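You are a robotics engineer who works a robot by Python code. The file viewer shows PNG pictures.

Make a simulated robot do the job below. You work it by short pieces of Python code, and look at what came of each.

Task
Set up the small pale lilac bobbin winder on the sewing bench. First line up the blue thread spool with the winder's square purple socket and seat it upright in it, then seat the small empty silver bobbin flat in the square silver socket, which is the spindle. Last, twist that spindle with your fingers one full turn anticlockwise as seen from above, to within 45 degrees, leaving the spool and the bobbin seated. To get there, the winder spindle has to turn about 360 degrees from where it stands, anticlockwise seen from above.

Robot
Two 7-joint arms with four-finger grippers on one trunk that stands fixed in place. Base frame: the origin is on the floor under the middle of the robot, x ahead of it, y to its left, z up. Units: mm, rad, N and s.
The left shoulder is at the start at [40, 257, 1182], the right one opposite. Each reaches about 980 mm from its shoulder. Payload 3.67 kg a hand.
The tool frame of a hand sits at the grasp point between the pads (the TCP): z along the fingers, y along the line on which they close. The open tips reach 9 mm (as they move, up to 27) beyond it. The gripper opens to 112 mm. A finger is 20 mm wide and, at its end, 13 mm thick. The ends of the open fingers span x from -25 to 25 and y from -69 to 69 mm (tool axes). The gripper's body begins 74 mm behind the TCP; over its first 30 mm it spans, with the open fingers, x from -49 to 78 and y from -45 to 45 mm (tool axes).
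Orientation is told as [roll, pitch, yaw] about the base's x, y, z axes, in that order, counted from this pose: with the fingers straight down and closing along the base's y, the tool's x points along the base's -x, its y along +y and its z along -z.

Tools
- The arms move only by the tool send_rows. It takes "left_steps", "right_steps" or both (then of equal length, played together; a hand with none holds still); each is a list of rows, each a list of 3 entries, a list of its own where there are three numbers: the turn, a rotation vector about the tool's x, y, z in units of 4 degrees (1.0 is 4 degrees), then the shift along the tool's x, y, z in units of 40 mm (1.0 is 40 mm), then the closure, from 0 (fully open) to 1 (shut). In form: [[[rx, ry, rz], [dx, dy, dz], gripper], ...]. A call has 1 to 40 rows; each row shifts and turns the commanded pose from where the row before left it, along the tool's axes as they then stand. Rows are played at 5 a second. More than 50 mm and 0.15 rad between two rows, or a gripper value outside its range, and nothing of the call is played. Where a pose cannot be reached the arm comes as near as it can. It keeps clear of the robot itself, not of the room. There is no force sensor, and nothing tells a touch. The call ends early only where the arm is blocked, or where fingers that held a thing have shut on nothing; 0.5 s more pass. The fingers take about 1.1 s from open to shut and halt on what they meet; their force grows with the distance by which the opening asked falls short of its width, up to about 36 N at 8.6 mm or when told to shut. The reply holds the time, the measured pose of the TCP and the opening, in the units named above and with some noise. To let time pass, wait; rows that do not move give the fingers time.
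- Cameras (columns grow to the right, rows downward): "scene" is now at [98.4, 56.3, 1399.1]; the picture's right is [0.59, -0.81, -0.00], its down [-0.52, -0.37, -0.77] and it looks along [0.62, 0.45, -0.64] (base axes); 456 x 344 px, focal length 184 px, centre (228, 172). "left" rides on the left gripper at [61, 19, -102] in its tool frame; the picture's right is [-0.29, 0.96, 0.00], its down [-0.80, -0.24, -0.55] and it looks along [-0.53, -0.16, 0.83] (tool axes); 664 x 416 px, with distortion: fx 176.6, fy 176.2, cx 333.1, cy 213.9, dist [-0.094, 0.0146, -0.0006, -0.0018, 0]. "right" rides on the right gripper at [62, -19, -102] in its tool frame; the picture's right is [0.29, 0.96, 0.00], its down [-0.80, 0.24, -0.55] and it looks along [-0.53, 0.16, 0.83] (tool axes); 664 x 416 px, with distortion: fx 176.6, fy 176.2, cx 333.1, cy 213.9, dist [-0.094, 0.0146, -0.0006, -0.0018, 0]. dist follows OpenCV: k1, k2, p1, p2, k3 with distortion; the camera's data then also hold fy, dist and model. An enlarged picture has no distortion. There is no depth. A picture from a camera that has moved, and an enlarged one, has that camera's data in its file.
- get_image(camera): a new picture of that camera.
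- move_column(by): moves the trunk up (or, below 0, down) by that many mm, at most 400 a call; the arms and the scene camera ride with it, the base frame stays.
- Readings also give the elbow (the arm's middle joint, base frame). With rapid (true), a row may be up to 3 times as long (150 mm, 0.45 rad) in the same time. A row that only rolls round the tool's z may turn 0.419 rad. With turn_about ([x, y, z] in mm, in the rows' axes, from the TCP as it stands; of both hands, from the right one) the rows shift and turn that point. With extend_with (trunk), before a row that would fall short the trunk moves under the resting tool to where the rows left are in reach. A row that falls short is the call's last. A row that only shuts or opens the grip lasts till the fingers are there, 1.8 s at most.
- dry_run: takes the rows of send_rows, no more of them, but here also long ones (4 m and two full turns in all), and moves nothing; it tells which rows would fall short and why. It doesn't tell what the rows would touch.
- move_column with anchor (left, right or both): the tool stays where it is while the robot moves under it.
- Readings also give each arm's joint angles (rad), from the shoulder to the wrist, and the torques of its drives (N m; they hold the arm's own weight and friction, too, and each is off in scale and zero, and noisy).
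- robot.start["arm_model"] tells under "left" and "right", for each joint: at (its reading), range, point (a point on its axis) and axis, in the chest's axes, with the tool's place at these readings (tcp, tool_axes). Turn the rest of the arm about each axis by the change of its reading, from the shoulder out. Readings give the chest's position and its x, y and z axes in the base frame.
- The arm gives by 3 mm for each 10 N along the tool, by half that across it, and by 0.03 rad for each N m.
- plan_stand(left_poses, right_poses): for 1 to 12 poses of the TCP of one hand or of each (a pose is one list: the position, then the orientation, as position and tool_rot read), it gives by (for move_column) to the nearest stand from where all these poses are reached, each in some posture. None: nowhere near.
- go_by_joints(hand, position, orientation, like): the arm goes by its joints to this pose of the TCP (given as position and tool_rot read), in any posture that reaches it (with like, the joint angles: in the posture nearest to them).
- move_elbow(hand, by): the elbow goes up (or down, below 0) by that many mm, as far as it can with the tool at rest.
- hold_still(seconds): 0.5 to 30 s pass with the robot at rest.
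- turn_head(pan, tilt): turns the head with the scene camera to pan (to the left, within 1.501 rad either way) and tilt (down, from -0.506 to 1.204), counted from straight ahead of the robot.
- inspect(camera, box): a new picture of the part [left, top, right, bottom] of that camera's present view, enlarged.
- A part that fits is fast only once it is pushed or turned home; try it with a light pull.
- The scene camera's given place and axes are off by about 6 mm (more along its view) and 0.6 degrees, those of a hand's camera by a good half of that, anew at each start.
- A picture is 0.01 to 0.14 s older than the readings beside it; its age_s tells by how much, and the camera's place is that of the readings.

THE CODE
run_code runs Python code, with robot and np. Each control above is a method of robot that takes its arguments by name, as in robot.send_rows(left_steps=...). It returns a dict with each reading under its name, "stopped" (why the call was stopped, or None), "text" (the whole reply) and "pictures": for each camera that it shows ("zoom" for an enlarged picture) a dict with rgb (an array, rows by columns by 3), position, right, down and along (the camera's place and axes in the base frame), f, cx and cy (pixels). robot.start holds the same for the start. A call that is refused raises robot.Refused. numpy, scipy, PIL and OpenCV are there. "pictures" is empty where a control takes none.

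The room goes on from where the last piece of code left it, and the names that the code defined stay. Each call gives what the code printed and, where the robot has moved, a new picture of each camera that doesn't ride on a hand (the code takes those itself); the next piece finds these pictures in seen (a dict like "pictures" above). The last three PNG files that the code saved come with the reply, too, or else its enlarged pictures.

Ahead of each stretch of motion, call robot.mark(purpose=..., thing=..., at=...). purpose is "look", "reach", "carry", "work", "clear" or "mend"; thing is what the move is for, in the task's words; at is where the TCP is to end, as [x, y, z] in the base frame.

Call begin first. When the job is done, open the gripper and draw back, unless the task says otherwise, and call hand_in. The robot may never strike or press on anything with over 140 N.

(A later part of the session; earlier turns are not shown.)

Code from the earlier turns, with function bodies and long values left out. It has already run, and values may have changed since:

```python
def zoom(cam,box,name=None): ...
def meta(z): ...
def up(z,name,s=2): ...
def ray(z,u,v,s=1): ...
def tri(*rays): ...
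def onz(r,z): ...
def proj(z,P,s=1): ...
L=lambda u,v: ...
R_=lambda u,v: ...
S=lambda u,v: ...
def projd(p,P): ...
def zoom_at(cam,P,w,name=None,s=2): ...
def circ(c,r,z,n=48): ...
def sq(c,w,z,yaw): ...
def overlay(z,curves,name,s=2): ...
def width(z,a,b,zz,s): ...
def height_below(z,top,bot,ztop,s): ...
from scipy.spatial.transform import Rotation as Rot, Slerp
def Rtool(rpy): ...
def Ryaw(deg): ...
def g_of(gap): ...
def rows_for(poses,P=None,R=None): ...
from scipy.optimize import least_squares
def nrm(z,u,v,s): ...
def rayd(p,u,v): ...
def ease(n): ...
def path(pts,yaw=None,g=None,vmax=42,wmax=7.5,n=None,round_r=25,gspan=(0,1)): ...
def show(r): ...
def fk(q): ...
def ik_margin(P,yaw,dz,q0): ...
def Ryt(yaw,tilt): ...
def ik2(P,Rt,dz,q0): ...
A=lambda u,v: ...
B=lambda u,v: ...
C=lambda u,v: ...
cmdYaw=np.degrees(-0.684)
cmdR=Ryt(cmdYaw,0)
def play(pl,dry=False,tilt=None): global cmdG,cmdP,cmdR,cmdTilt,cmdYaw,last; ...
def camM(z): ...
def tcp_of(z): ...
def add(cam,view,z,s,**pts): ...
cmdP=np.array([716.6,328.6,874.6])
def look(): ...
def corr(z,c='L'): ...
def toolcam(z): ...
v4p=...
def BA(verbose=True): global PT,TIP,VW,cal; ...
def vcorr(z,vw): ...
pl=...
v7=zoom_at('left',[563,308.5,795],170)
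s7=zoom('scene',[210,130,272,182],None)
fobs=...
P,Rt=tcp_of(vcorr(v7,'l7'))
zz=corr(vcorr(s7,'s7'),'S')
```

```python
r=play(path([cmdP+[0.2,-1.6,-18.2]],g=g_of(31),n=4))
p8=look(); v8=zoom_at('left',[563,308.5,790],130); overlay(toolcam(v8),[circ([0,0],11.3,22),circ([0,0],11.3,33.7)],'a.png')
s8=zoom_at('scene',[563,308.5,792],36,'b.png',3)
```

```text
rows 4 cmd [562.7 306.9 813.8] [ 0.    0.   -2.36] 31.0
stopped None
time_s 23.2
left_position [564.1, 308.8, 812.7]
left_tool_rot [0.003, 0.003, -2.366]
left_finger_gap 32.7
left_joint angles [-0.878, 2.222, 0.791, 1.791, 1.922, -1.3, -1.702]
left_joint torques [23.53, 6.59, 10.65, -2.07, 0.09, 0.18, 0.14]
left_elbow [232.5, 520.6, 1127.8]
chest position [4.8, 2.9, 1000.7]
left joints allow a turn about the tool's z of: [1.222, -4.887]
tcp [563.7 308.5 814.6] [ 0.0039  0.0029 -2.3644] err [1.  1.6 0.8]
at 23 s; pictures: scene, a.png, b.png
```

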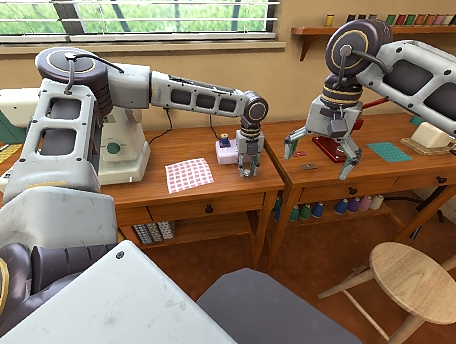

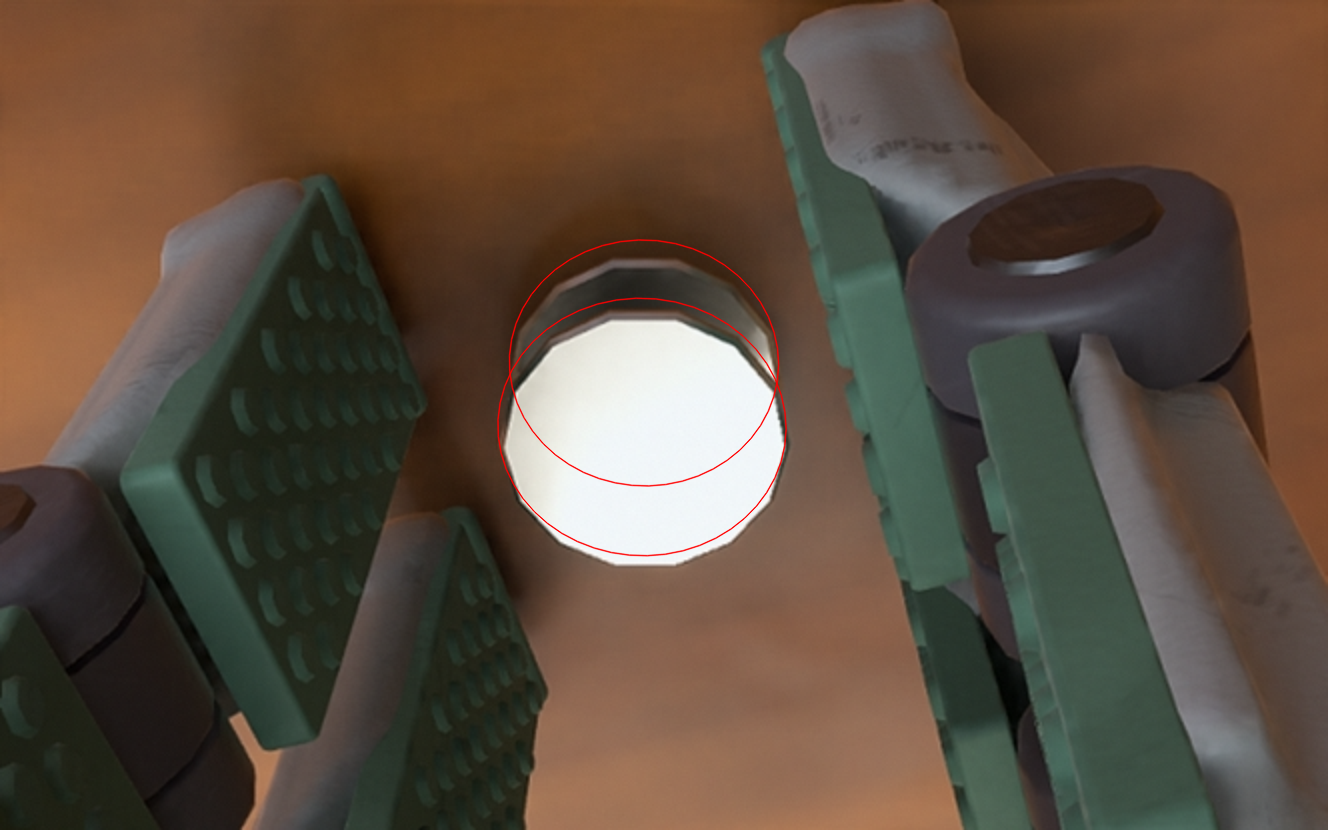

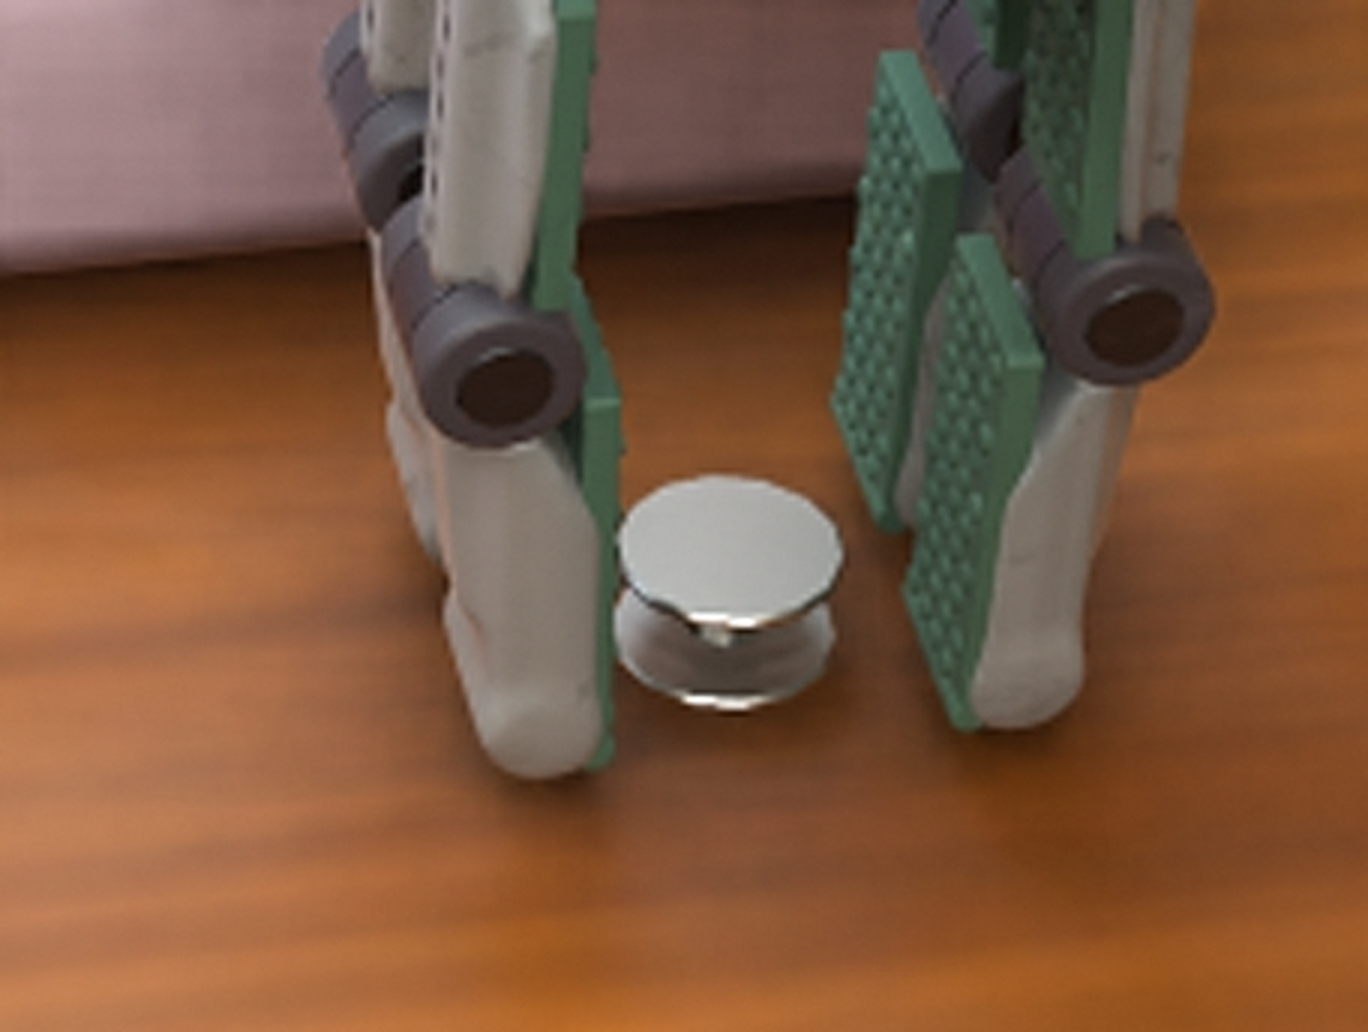

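```python
tp=cmdP+[-0.7,-0.7,0]
r=play([(tp,cmdYaw,g_of(25)),(tp,cmdYaw,g_of(14)),(tp,cmdYaw,g_of(14))])
p9=look(); v9=zoom_at('left',[563,308.5,790],130); overlay(toolcam(v9),[circ([0,0],11.3,22),circ([0,0],11.3,33.7)],'a.png')
s9=zoom_at('scene',[563,308.5,792],36,'b.png',3)
```

```text
rows 3 cmd [562.  306.2 813.8] [ 0.    0.   -2.36] 14.0
stopped None
time_s 24.3
left_position [563.1, 307.1, 813.0]
left_tool_rot [0.005, 0.002, -2.365]
left_finger_gap 20.4
left_joint angles [-0.876, 2.22, 0.791, 1.794, 1.923, -1.302, -1.7]
left_joint torques [22.43, 6.44, 11.59, -2.34, 0.14, 0.06, 0.09]
left_elbow [233.0, 520.9, 1130.9]
chest position [4.8, 2.8, 1000.7]
left joints allow a turn about the tool's z of: [1.222, -4.887]
tcp [562.5 307.5 812.7] [ 4.4000e-03 -6.0000e-04 -2.3637e+00] err [ 0.5  1.3 -1.1]
at 24 s; pictures: scene, a.png, b.png
```

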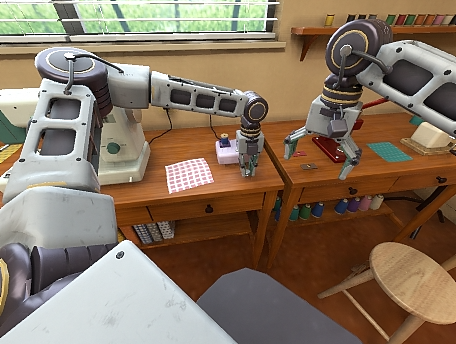

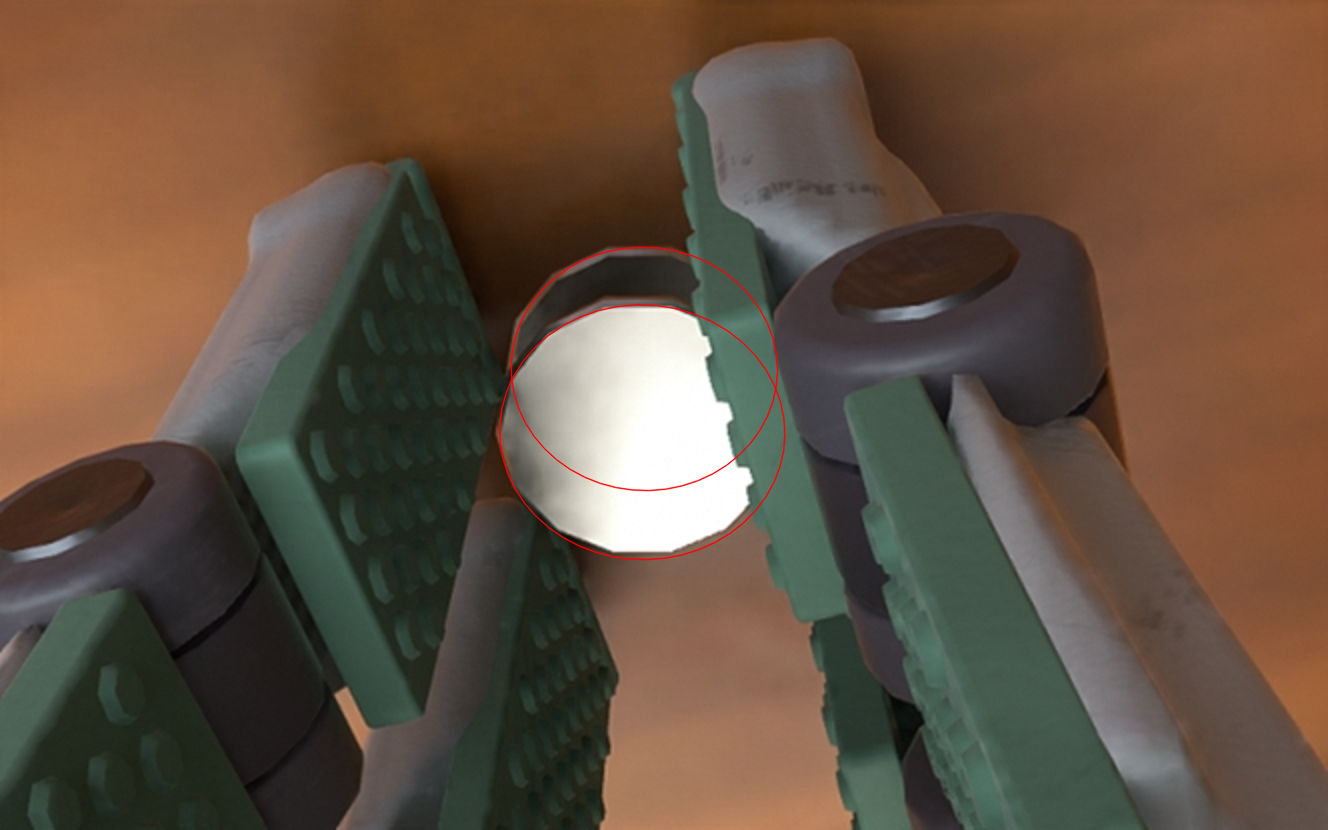

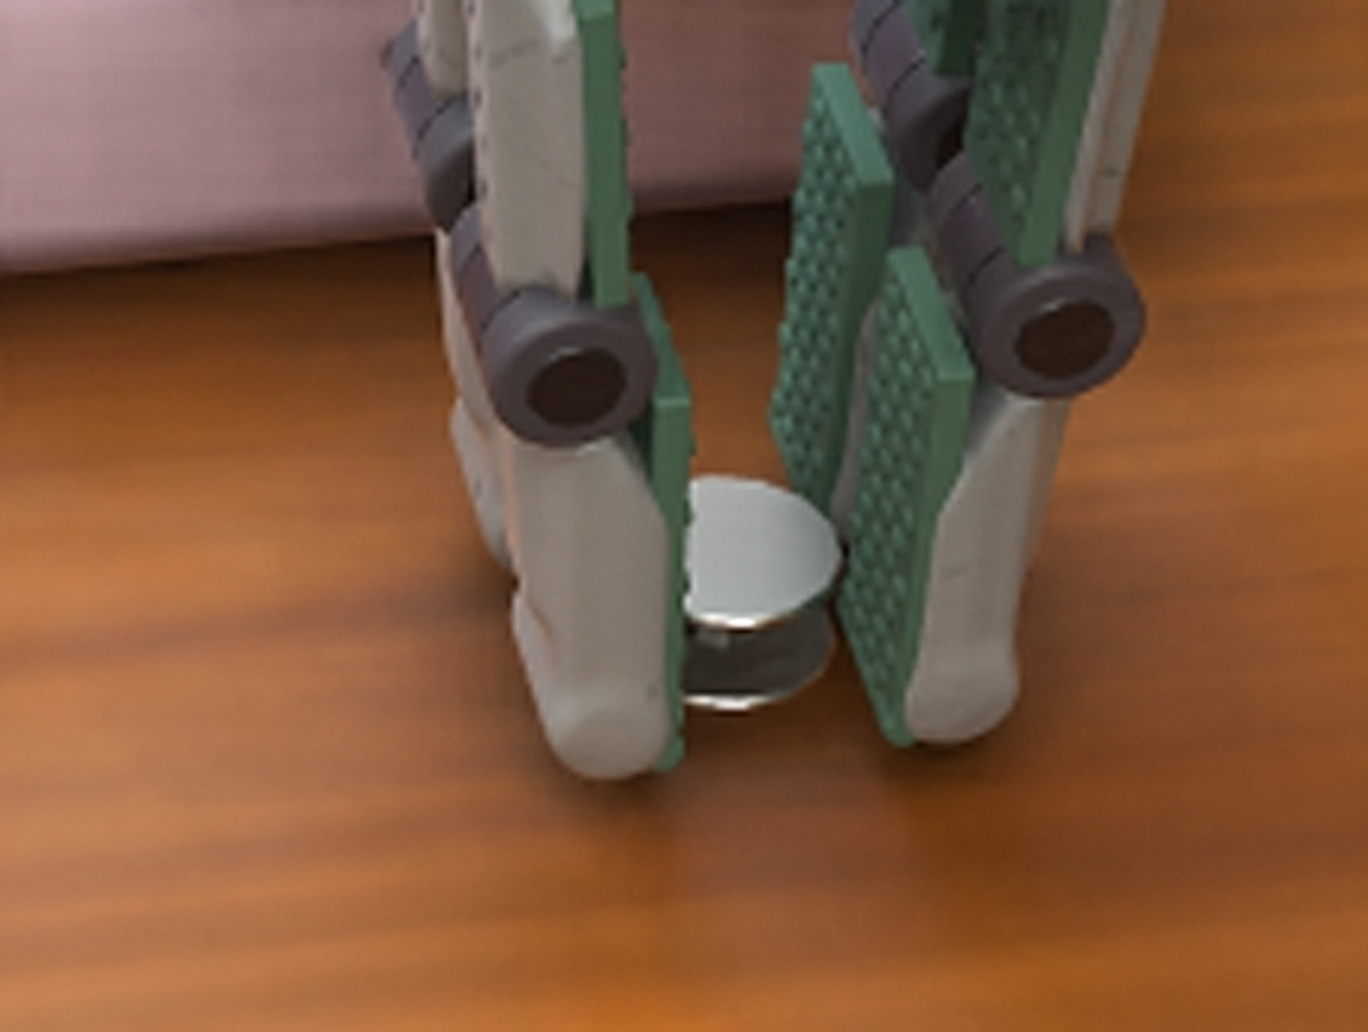

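```python
robot.mark(purpose='carry',thing='small empty silver bobbin',at=[674,391,866.5])
r=play(path([[562,306.2,900],[673.4,389.8,900],[673.4,389.8,880]],vmax=32,round_r=45))
p10=look(); v10=zoom_at('left',[674,391,845],150); sc_=np.array([674.1,391.0,838.3])
overlay(corr(v10),[sq(sc_,32.4,838.3,45)],'a.png')
s10=zoom_at('scene',[674,391,845],36,'b.png',3)
r10=zoom_at('right',[674,391,845],70,'c.png')
```

```text
rows 11 cmd [673.4 389.8 880. ] [ 0.    0.   -2.36] 14.0
stopped None
time_s 26.9
left_position [674.4, 391.6, 880.1]
left_tool_rot [0.003, 0.002, -2.365]
left_finger_gap 20.4
left_joint angles [-0.983, 2.384, 0.855, 1.236, 2.058, -1.452, -2.066]
left_joint torques [28.22, 5.82, 9.79, -3.46, 0.18, 0.08, -0.02]
left_elbow [278.0, 477.8, 1134.5]
chest position [5.3, 2.9, 1000.7]
left joints allow a turn about the tool's z of: [0.873, -5.061]
tcp [674.5 392.3 880.1] [ 3.3000e-03  2.3000e-03 -2.3663e+00] err [1.1 2.5 0.1]
at 27 s; pictures: scene, a.png, b.png, c.png
```

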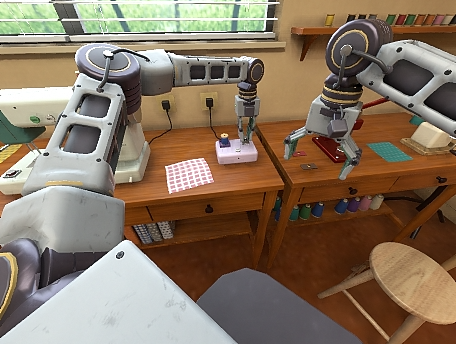

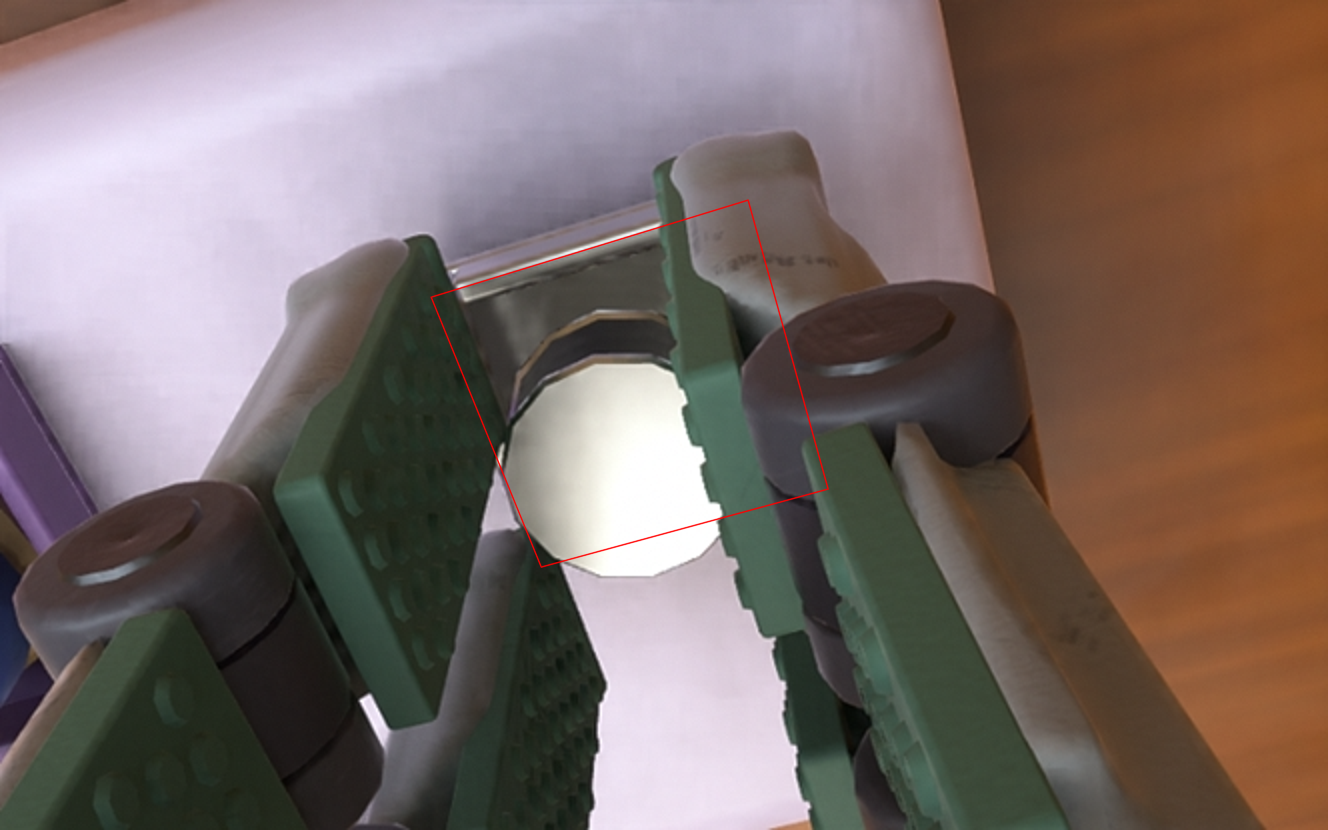

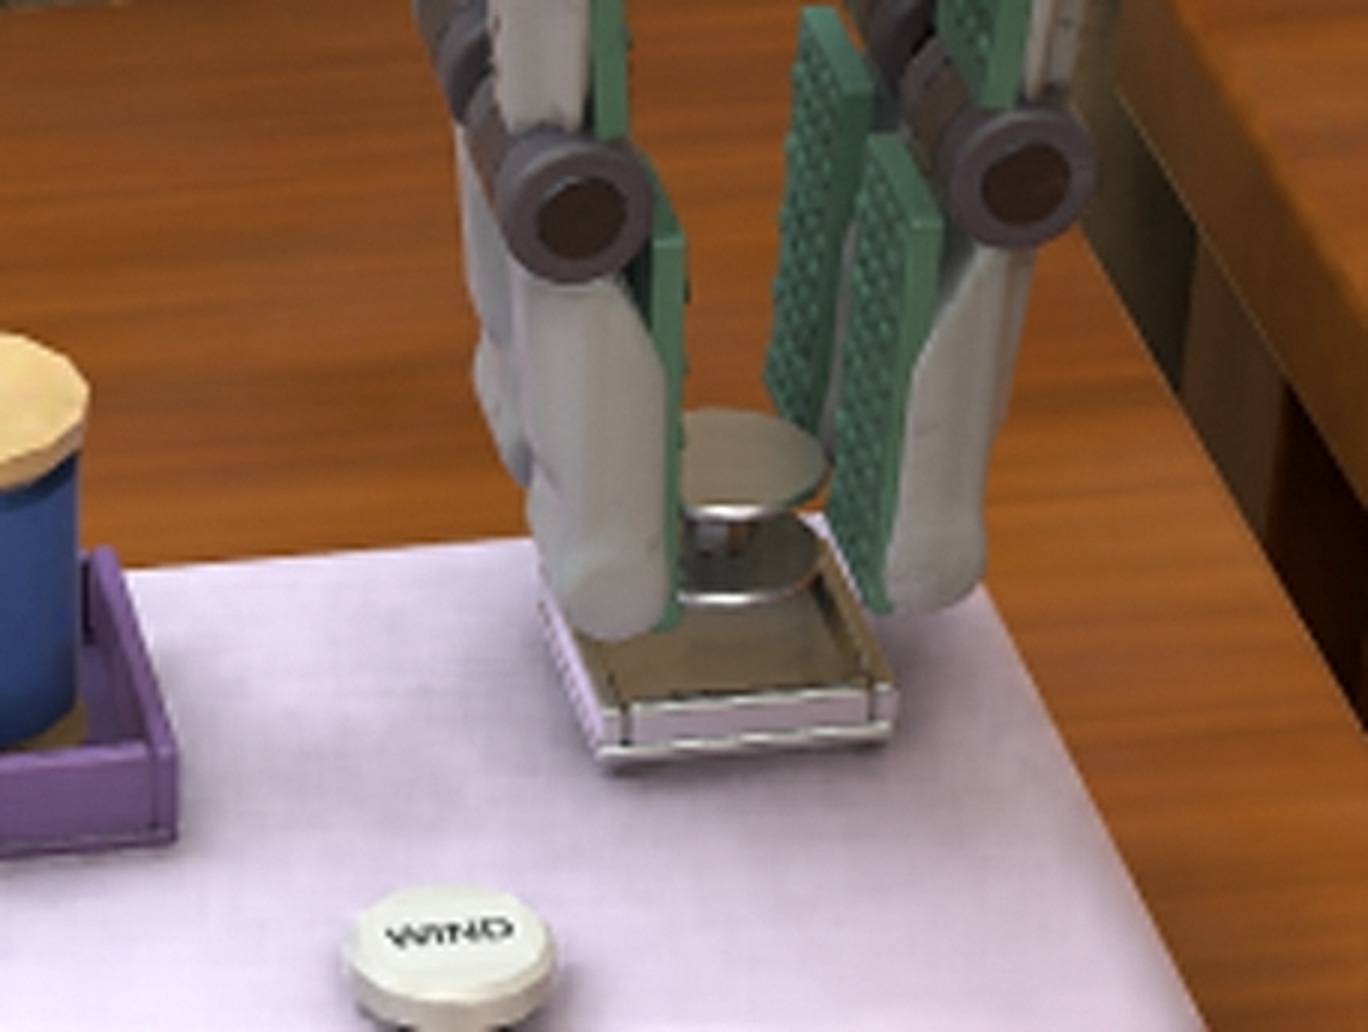

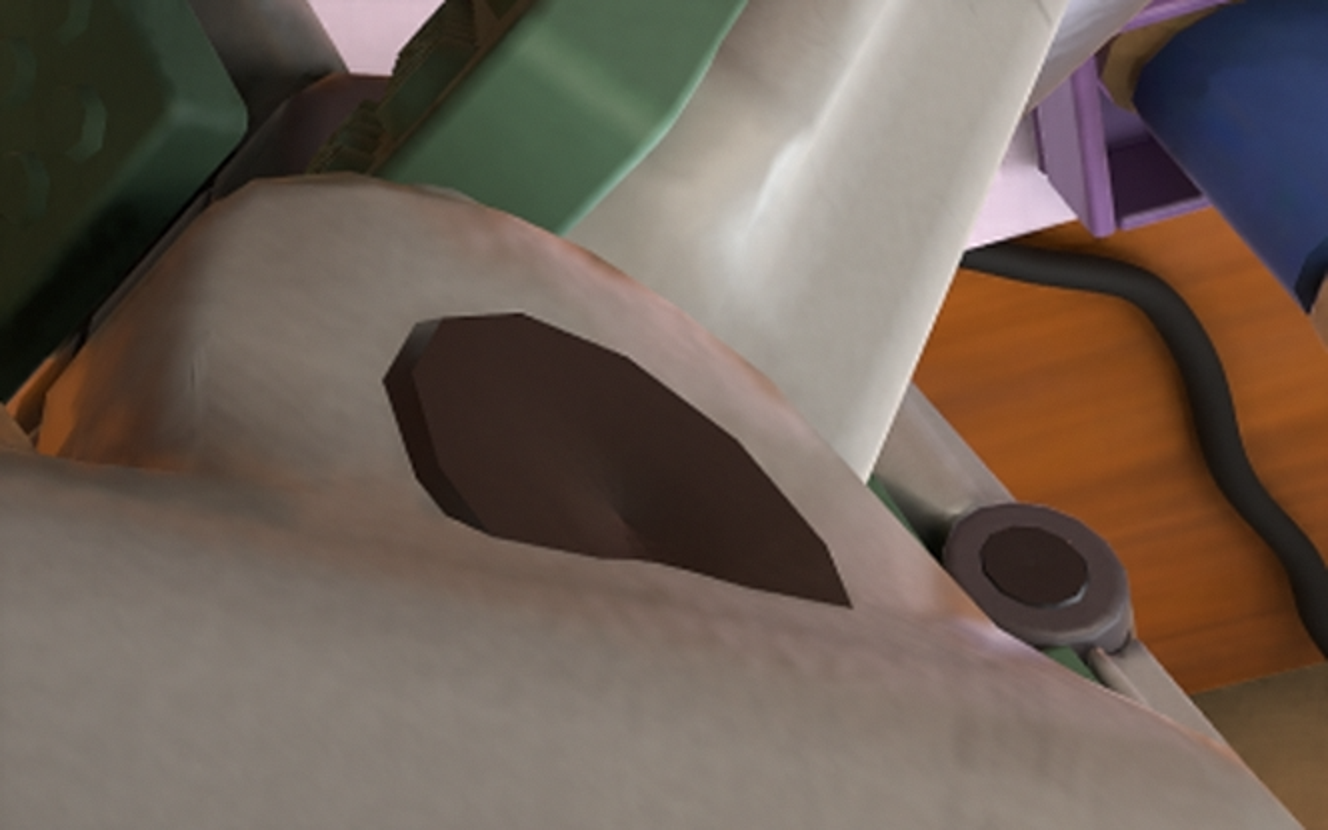

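```python
r=play(path([[673.2,389.0,875],[673.2,389.0,864.6]],n=5,round_r=4))
p11=look(); v11=zoom_at('left',[674,391,840],150)
overlay(corr(v11),[sq(sc_,32.4,838.3,45)],'a.png')
s11=zoom_at('scene',[674,391,845],36,'b.png',3)
```

```text
rows 5 cmd [673.2 389.  864.6] [ 0.    0.   -2.36] 14.0
stopped None
time_s 28.1
left_position [674.0, 389.2, 866.7]
left_tool_rot [0.007, 0.004, -2.365]
left_finger_gap 20.4
left_joint angles [-0.997, 2.381, 0.852, 1.248, 2.049, -1.428, -2.059]
left_joint torques [23.1, 6.15, 8.33, -1.96, 0.39, 0.04, 0.05]
left_elbow [279.1, 479.0, 1129.4]
chest position [4.8, 2.8, 1000.8]
left joints allow a turn about the tool's z of: [0.873, -5.061]
tcp [674.9 390.6 866.2] [ 0.0069  0.0047 -2.3639] err [1.7 1.6 1.6]
at 28 s; pictures: scene, a.png, b.png
```

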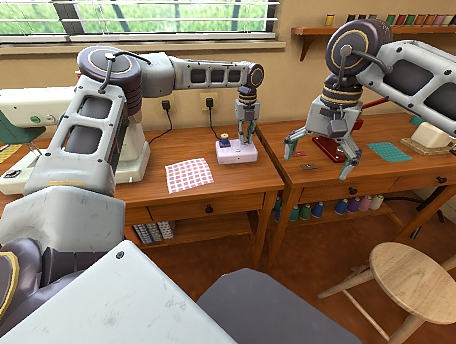

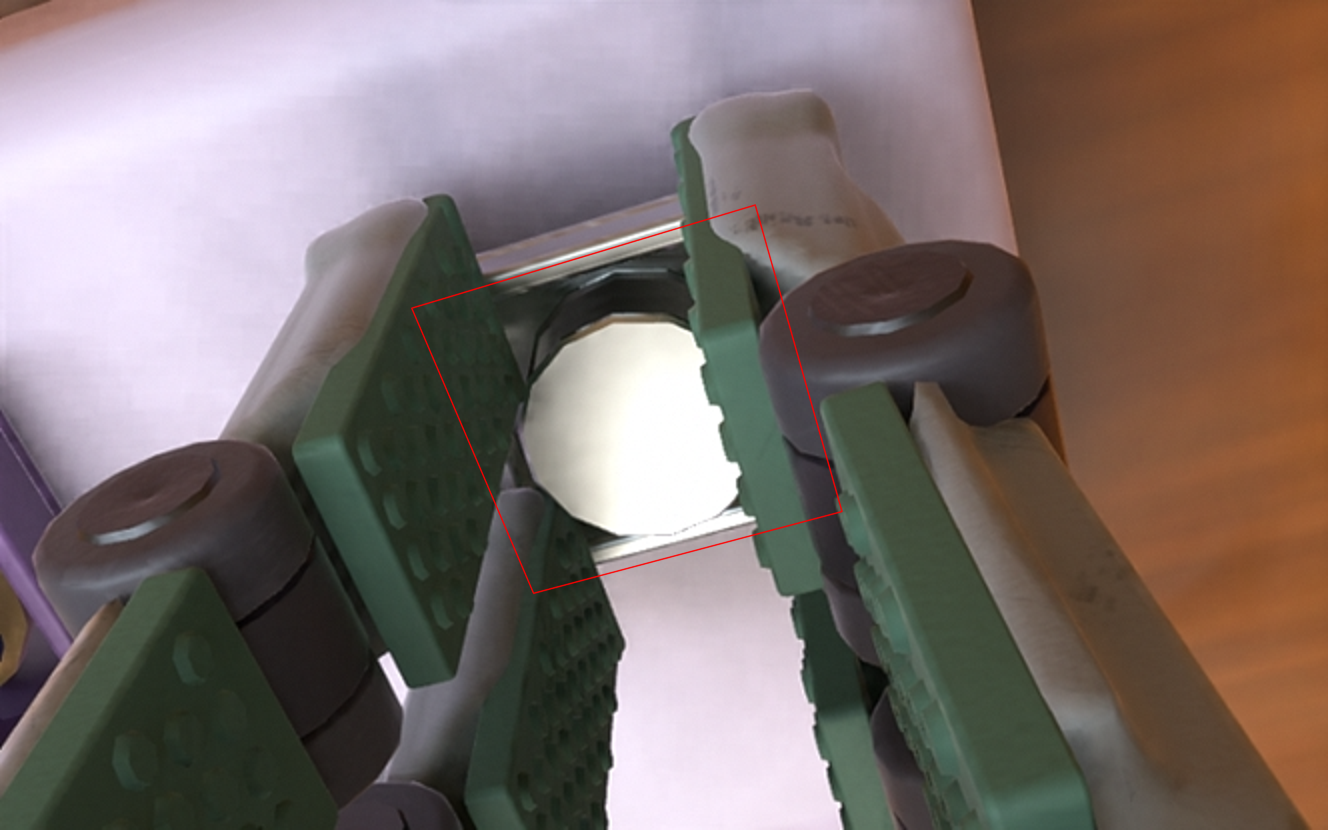

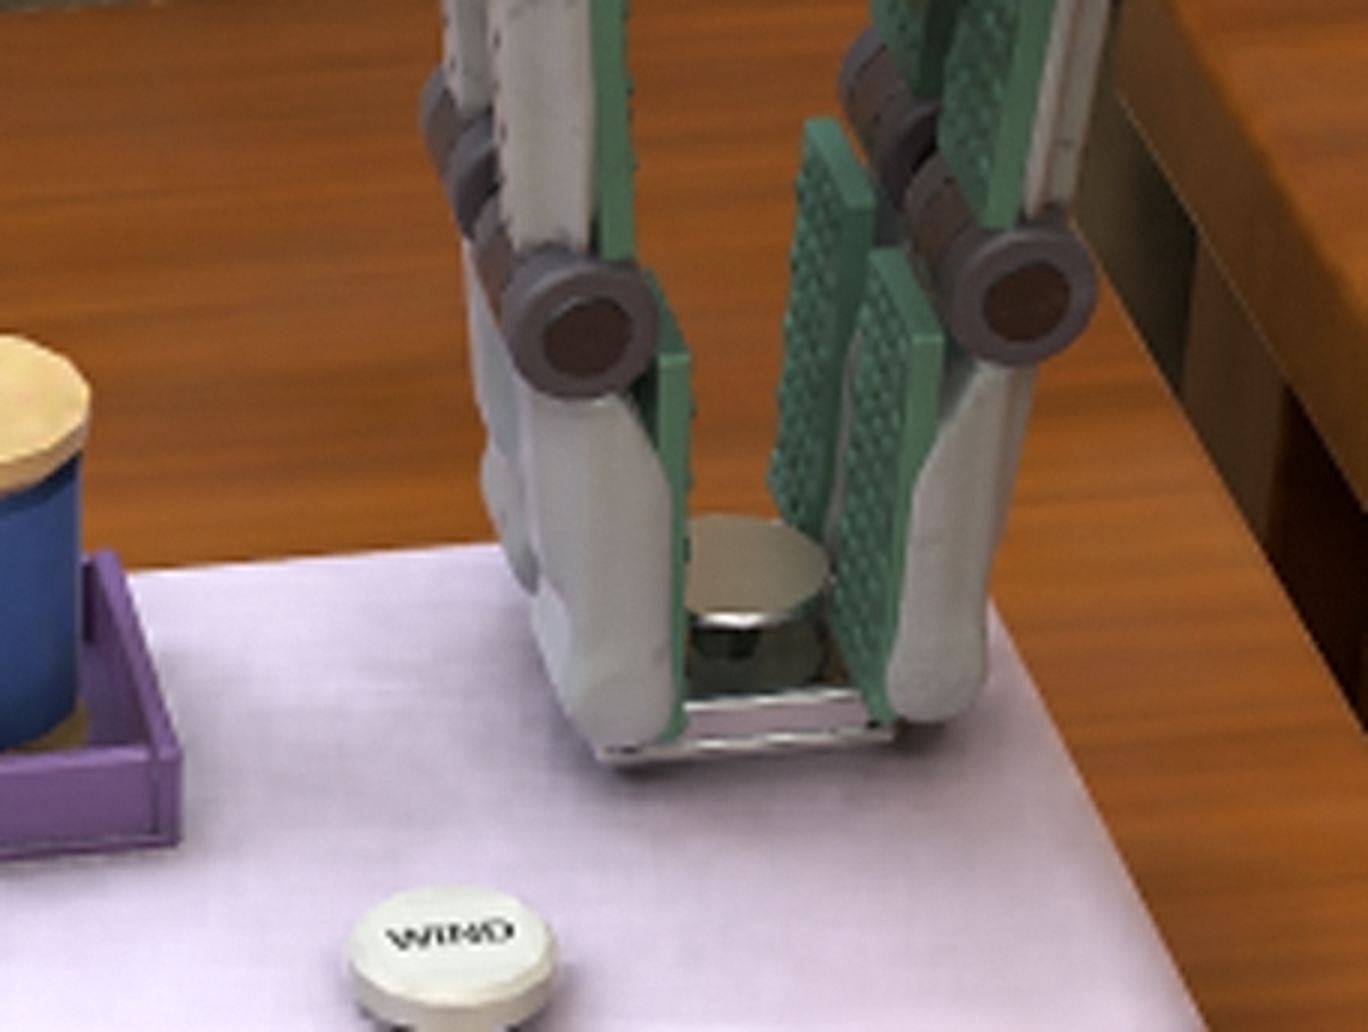

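```python
robot.mark(purpose='clear',thing='small empty silver bobbin',at=[674,391,867.5])
b=np.array([673.0,389.4,867.5])
r=play([(cmdP+[0,0,1],cmdYaw,g_of(28)),(cmdP+[0,0,2],cmdYaw,g_of(44)),(b,cmdYaw,g_of(44))])
robot.mark(purpose='reach',thing='winder spindle',at=[674,391,859.3])
r=play(path([[673.0,389.4,859.5]],yaw=-134.8,n=3))
p12=look(); v12=zoom_at('left',[674,391,840],150)
overlay(toolcam(v12),[sq([0,0],32.4,21,0)],'a.png')
s12=zoom_at('scene',[674,391,845],36,'b.png',3)
```

```text
rows 3 cmd [673.  389.4 867.5] [ 0.    0.   -2.36] 44.0
stopped None
time_s 29.8
left_position [675.5, 390.4, 867.6]
left_tool_rot [0.005, 0.001, -2.365]
left_finger_gap 44.4
left_joint angles [-0.997, 2.381, 0.852, 1.248, 2.051, -1.429, -2.059]
left_joint torques [27.91, 5.74, 9.36, -3.19, 0.02, 0.24, 0.13]
left_elbow [279.1, 479.0, 1129.4]
chest position [5.2, 2.9, 1000.7]
left joints allow a turn about the tool's z of: [0.873, -5.061]
rows 3 cmd [673.  389.4 859.5] [ 0.     0.    -2.353] 44.0
stopped None
time_s 30.6
left_position [673.9, 390.1, 859.3]
left_tool_rot [0.004, -0.002, -2.356]
left_finger_gap 44.4
left_joint angles [-1.004, 2.379, 0.848, 1.253, 2.049, -1.417, -2.049]
left_joint torques [28.28, 5.39, 9.83, -3.37, 0.1, 0.16, 0.12]
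left_elbow [278.6, 482.3, 1131.6]
chest position [5.3, 3.0, 1000.7]
left joints allow a turn about the tool's z of: [0.873, -5.061]
tcp [674.8 390.6 859.6] [ 2.7000e-03  1.0000e-04 -2.3555e+00] err [1.8 1.2 0.1]
at 31 s; pictures: scene, a.png, b.png
```

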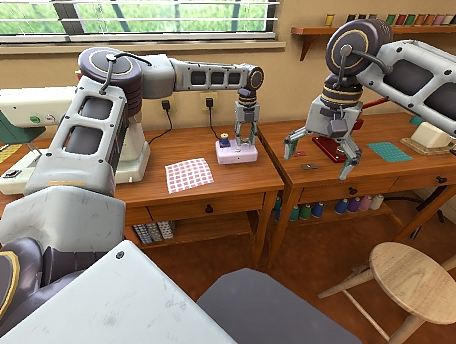

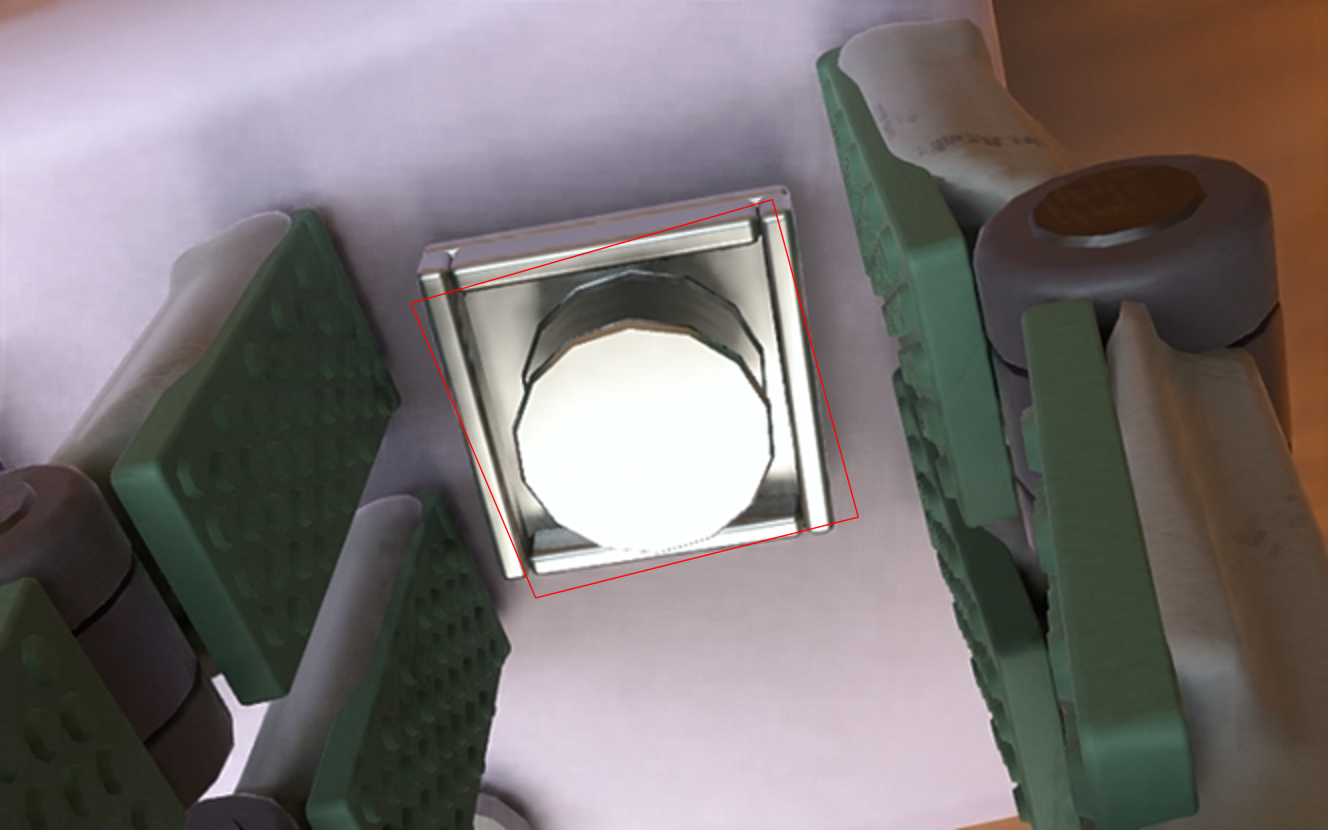

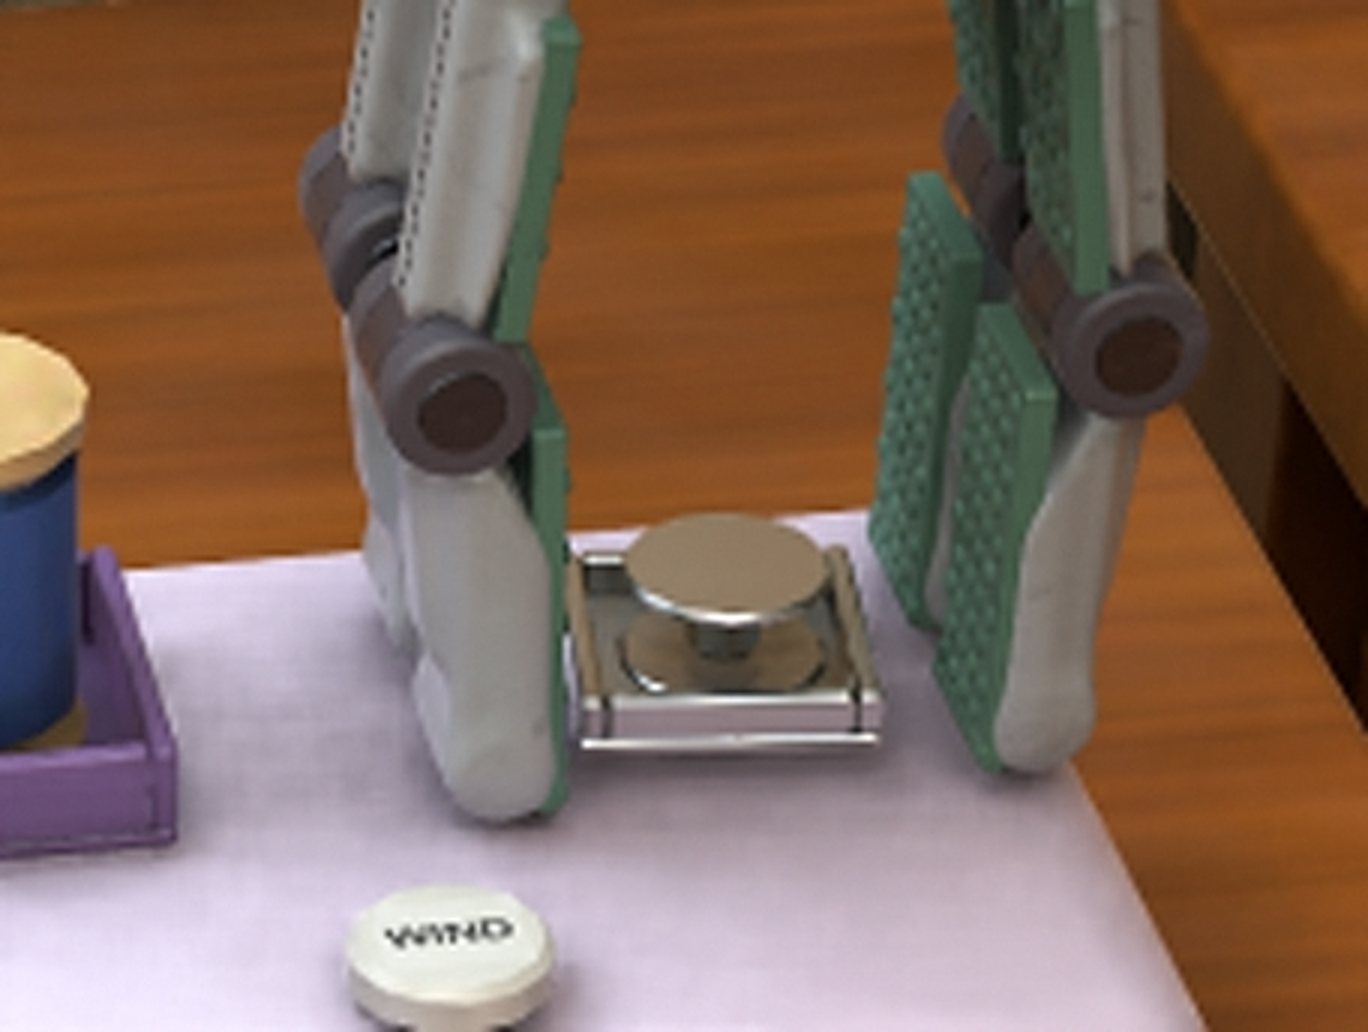

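```python
def fit_sq(z,uv,s=2):
    tc=toolcam(z); uv=np.array(uv,float)
    def res(x):
        a=x[3]+np.radians([-45,45,135,225]); r_=32.4/2**.5
        return np.concatenate([proj(tc,[x[0]+r_*np.cos(t),x[1]+r_*np.sin(t),x[2]],s)-u for t,u in zip(a,uv)]+[[(x[2]-21.1)*4]])
    s_=least_squares(res,[0,0,21,0]); print('centre in tool',s_.x[:3].round(2),'angle about tool z',np.degrees(s_.x[3]).round(1),'res',s_.fun.round(1)); return s_.x
x=fit_sq(v12,[(415,272),(793,208),(835,532),(507,582)])
print(cmdR@np.r_[x[:2],0])
play(path([cmdP+[0.5,0.5,0]],yaw=cmdYaw+270,wmax=18),dry=True)
```

```text
centre in tool [ 0.75 -0.36 20.9 ] angle about tool z 6.6 res [ 1.5  0.4 -1.3  0.3  1.5 -0.3 -1.6 -0.8 -0.8]
[0.27232028 0.78675367 0.        ]
NOT PLAYED 24 every row is in reach
at 31 s; pictures: scene
```

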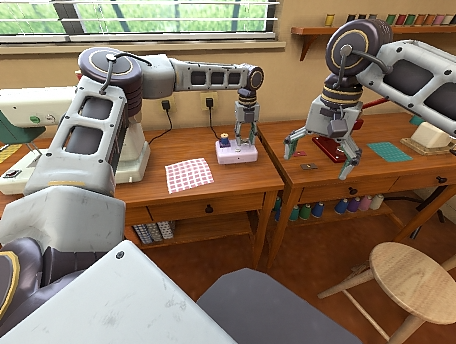

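```python
tp=cmdP+[0.3,0.8,0]
r=play([(tp,cmdYaw,g_of(37)),(tp,cmdYaw,g_of(27)),(tp,cmdYaw,g_of(27))])
p13=look(); v13=zoom_at('left',[674,391,840],150)
overlay(toolcam(v13),[sq([0,0],32.4,21,0)],'a.png')
s13=zoom_at('scene',[674,391,845],36,'b.png',3)
```

```text
rows 3 cmd [673.3 390.2 859.5] [ 0.     0.    -2.353] 27.0
stopped None
time_s 31.8
left_position [675.0, 391.4, 859.7]
left_tool_rot [0.001, -0.003, -2.357]
left_finger_gap 33.4
left_joint angles [-1.007, 2.381, 0.848, 1.246, 2.053, -1.421, -2.054]
left_joint torques [27.8, 6.64, 10.63, -4.19, 0.31, 0.35, -0.01]
left_elbow [281.2, 482.3, 1126.4]
chest position [5.0, 3.0, 1000.7]
left joints allow a turn about the tool's z of: [0.873, -5.061]
tcp [674.9 391.  858.6] [ 0.0045 -0.003  -2.3573] err [ 1.6  0.8 -0.9]
at 32 s; pictures: scene, a.png, b.png
```

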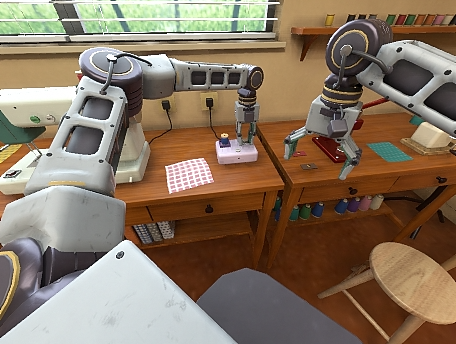

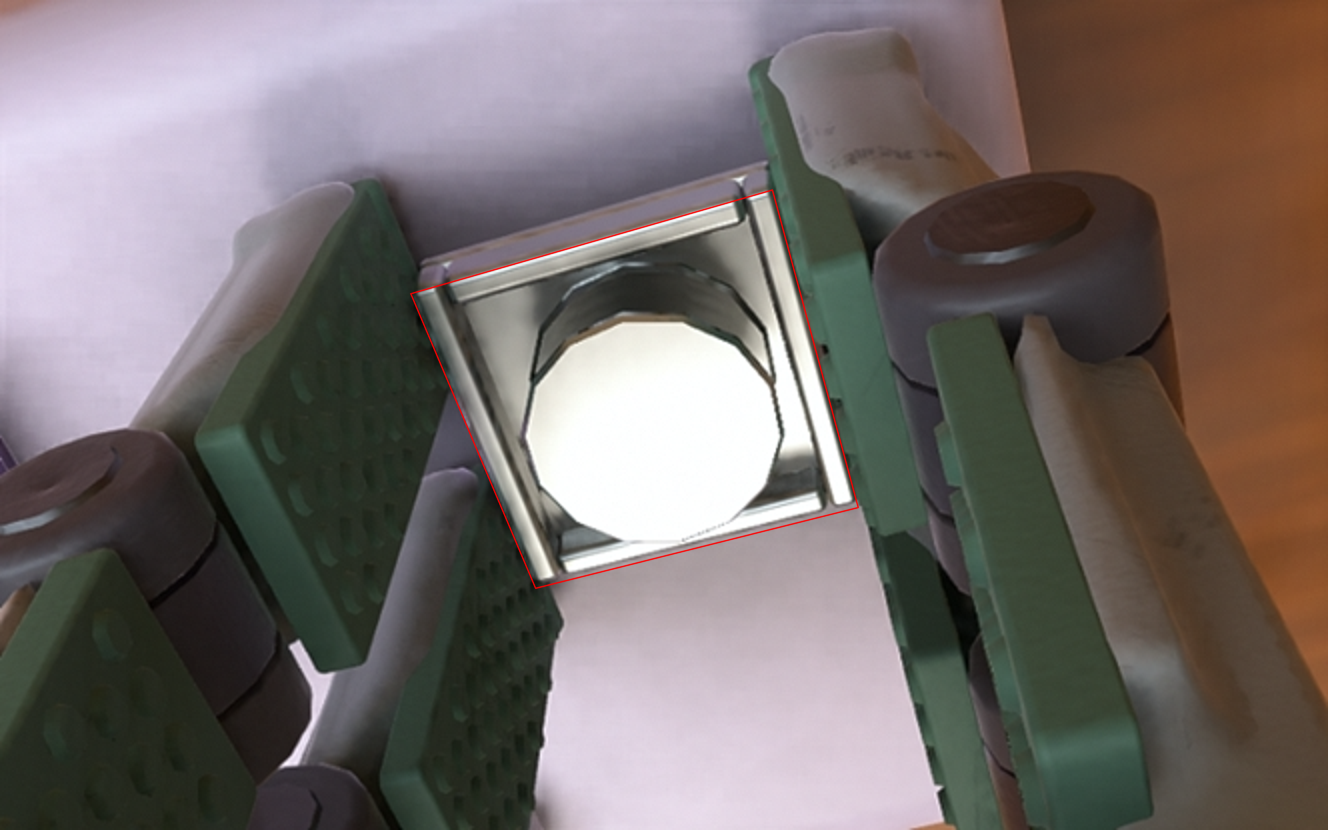

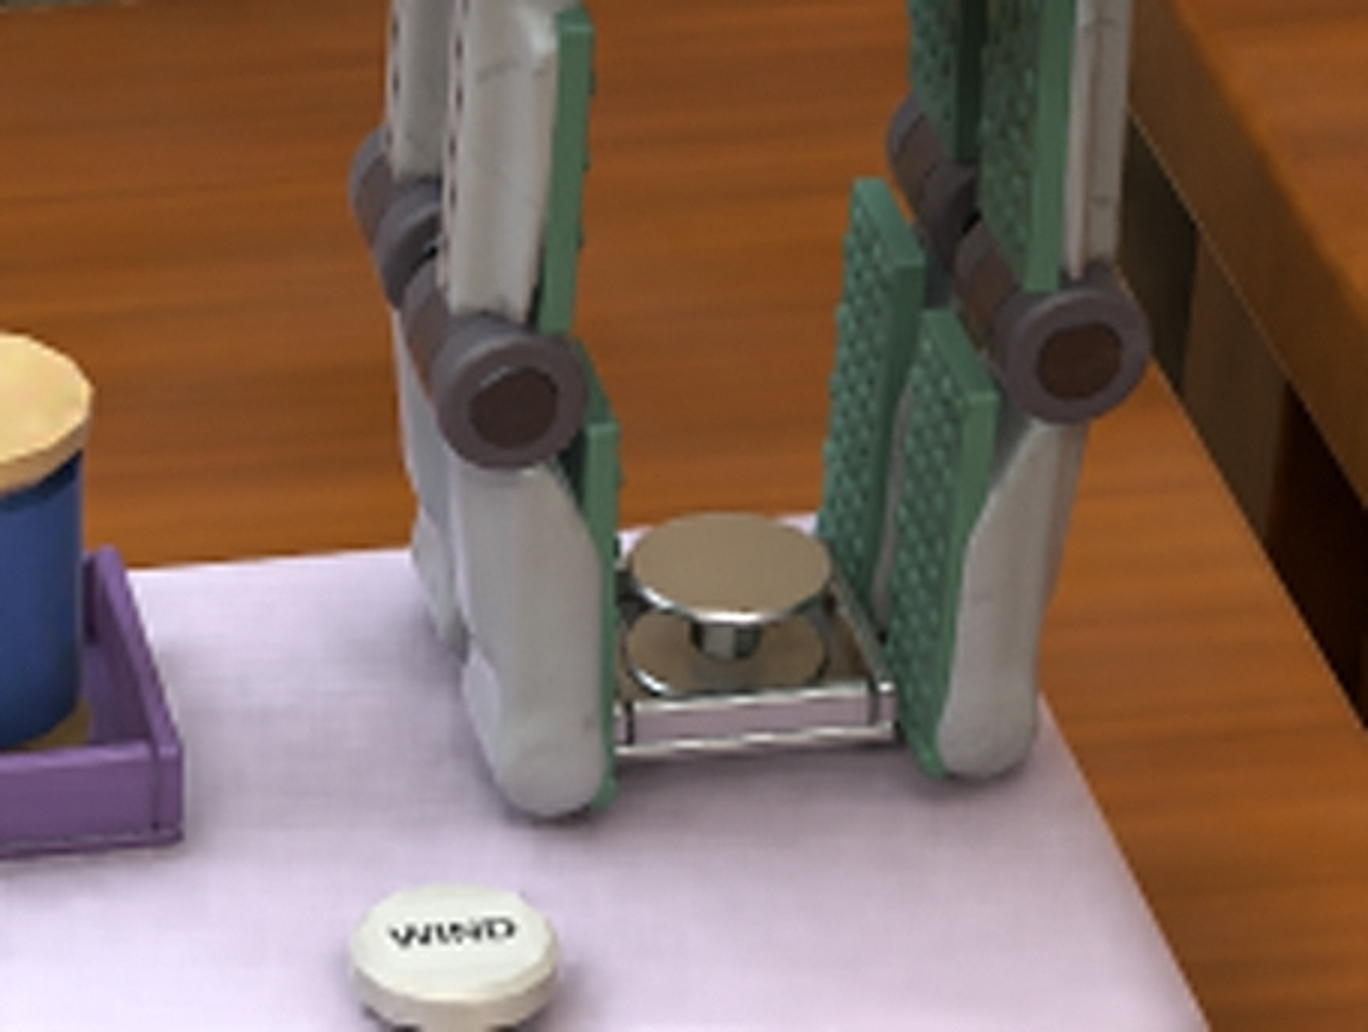

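```python
def rows_for(poses,P=None,R=None):
    P=cmdP.copy() if P is None else P; R=cmdR.copy() if R is None else R; rows=[]
    for p,r,g in poses:
        d=R.T@(np.array(p,float)-P); w=Rot.from_matrix(R.T@r).as_rotvec()
        rows.append([(np.degrees(w)/4).round(6).tolist(),(d/40).round(6).tolist(),float(g)]); P=np.array(p,float);R=r
    return rows
robot.mark(purpose='work',thing='winder spindle',at=[674.5,391,859.3])
r=play(path([cmdP],yaw=cmdYaw+270,wmax=17))
p14=look(); v14=zoom_at('left',[674,391,840],150)
overlay(toolcam(v14),[sq([0,0],32.4,21,0)],'a.png')
s14=zoom('scene',[208,122,268,172]); up(s14,'b.png',3)
```

```text
rows 25 cmd [673.3 390.2 859.5] [0.   0.   2.36] 27.0
stopped None
time_s 37.3
left_position [675.3, 391.7, 859.7]
left_tool_rot [-0.001, 0.004, 2.361]
left_finger_gap 32.8
left_joint angles [-0.909, 2.459, 0.644, 1.248, 2.204, -1.333, 2.613]
left_joint torques [25.76, 6.33, 7.89, -5.01, -0.22, 0.2, 0.09]
left_elbow [282.6, 461.4, 1155.6]
chest position [4.8, 1.7, 1002.3]
left joints allow a turn about the tool's z of: [5.585, -0.349]
tcp [674.7 391.3 860.6] [-6.0000e-04  4.2000e-03  2.3619e+00] err [1.4 1.1 1.1]
at 37 s; pictures: scene, a.png, b.png
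```

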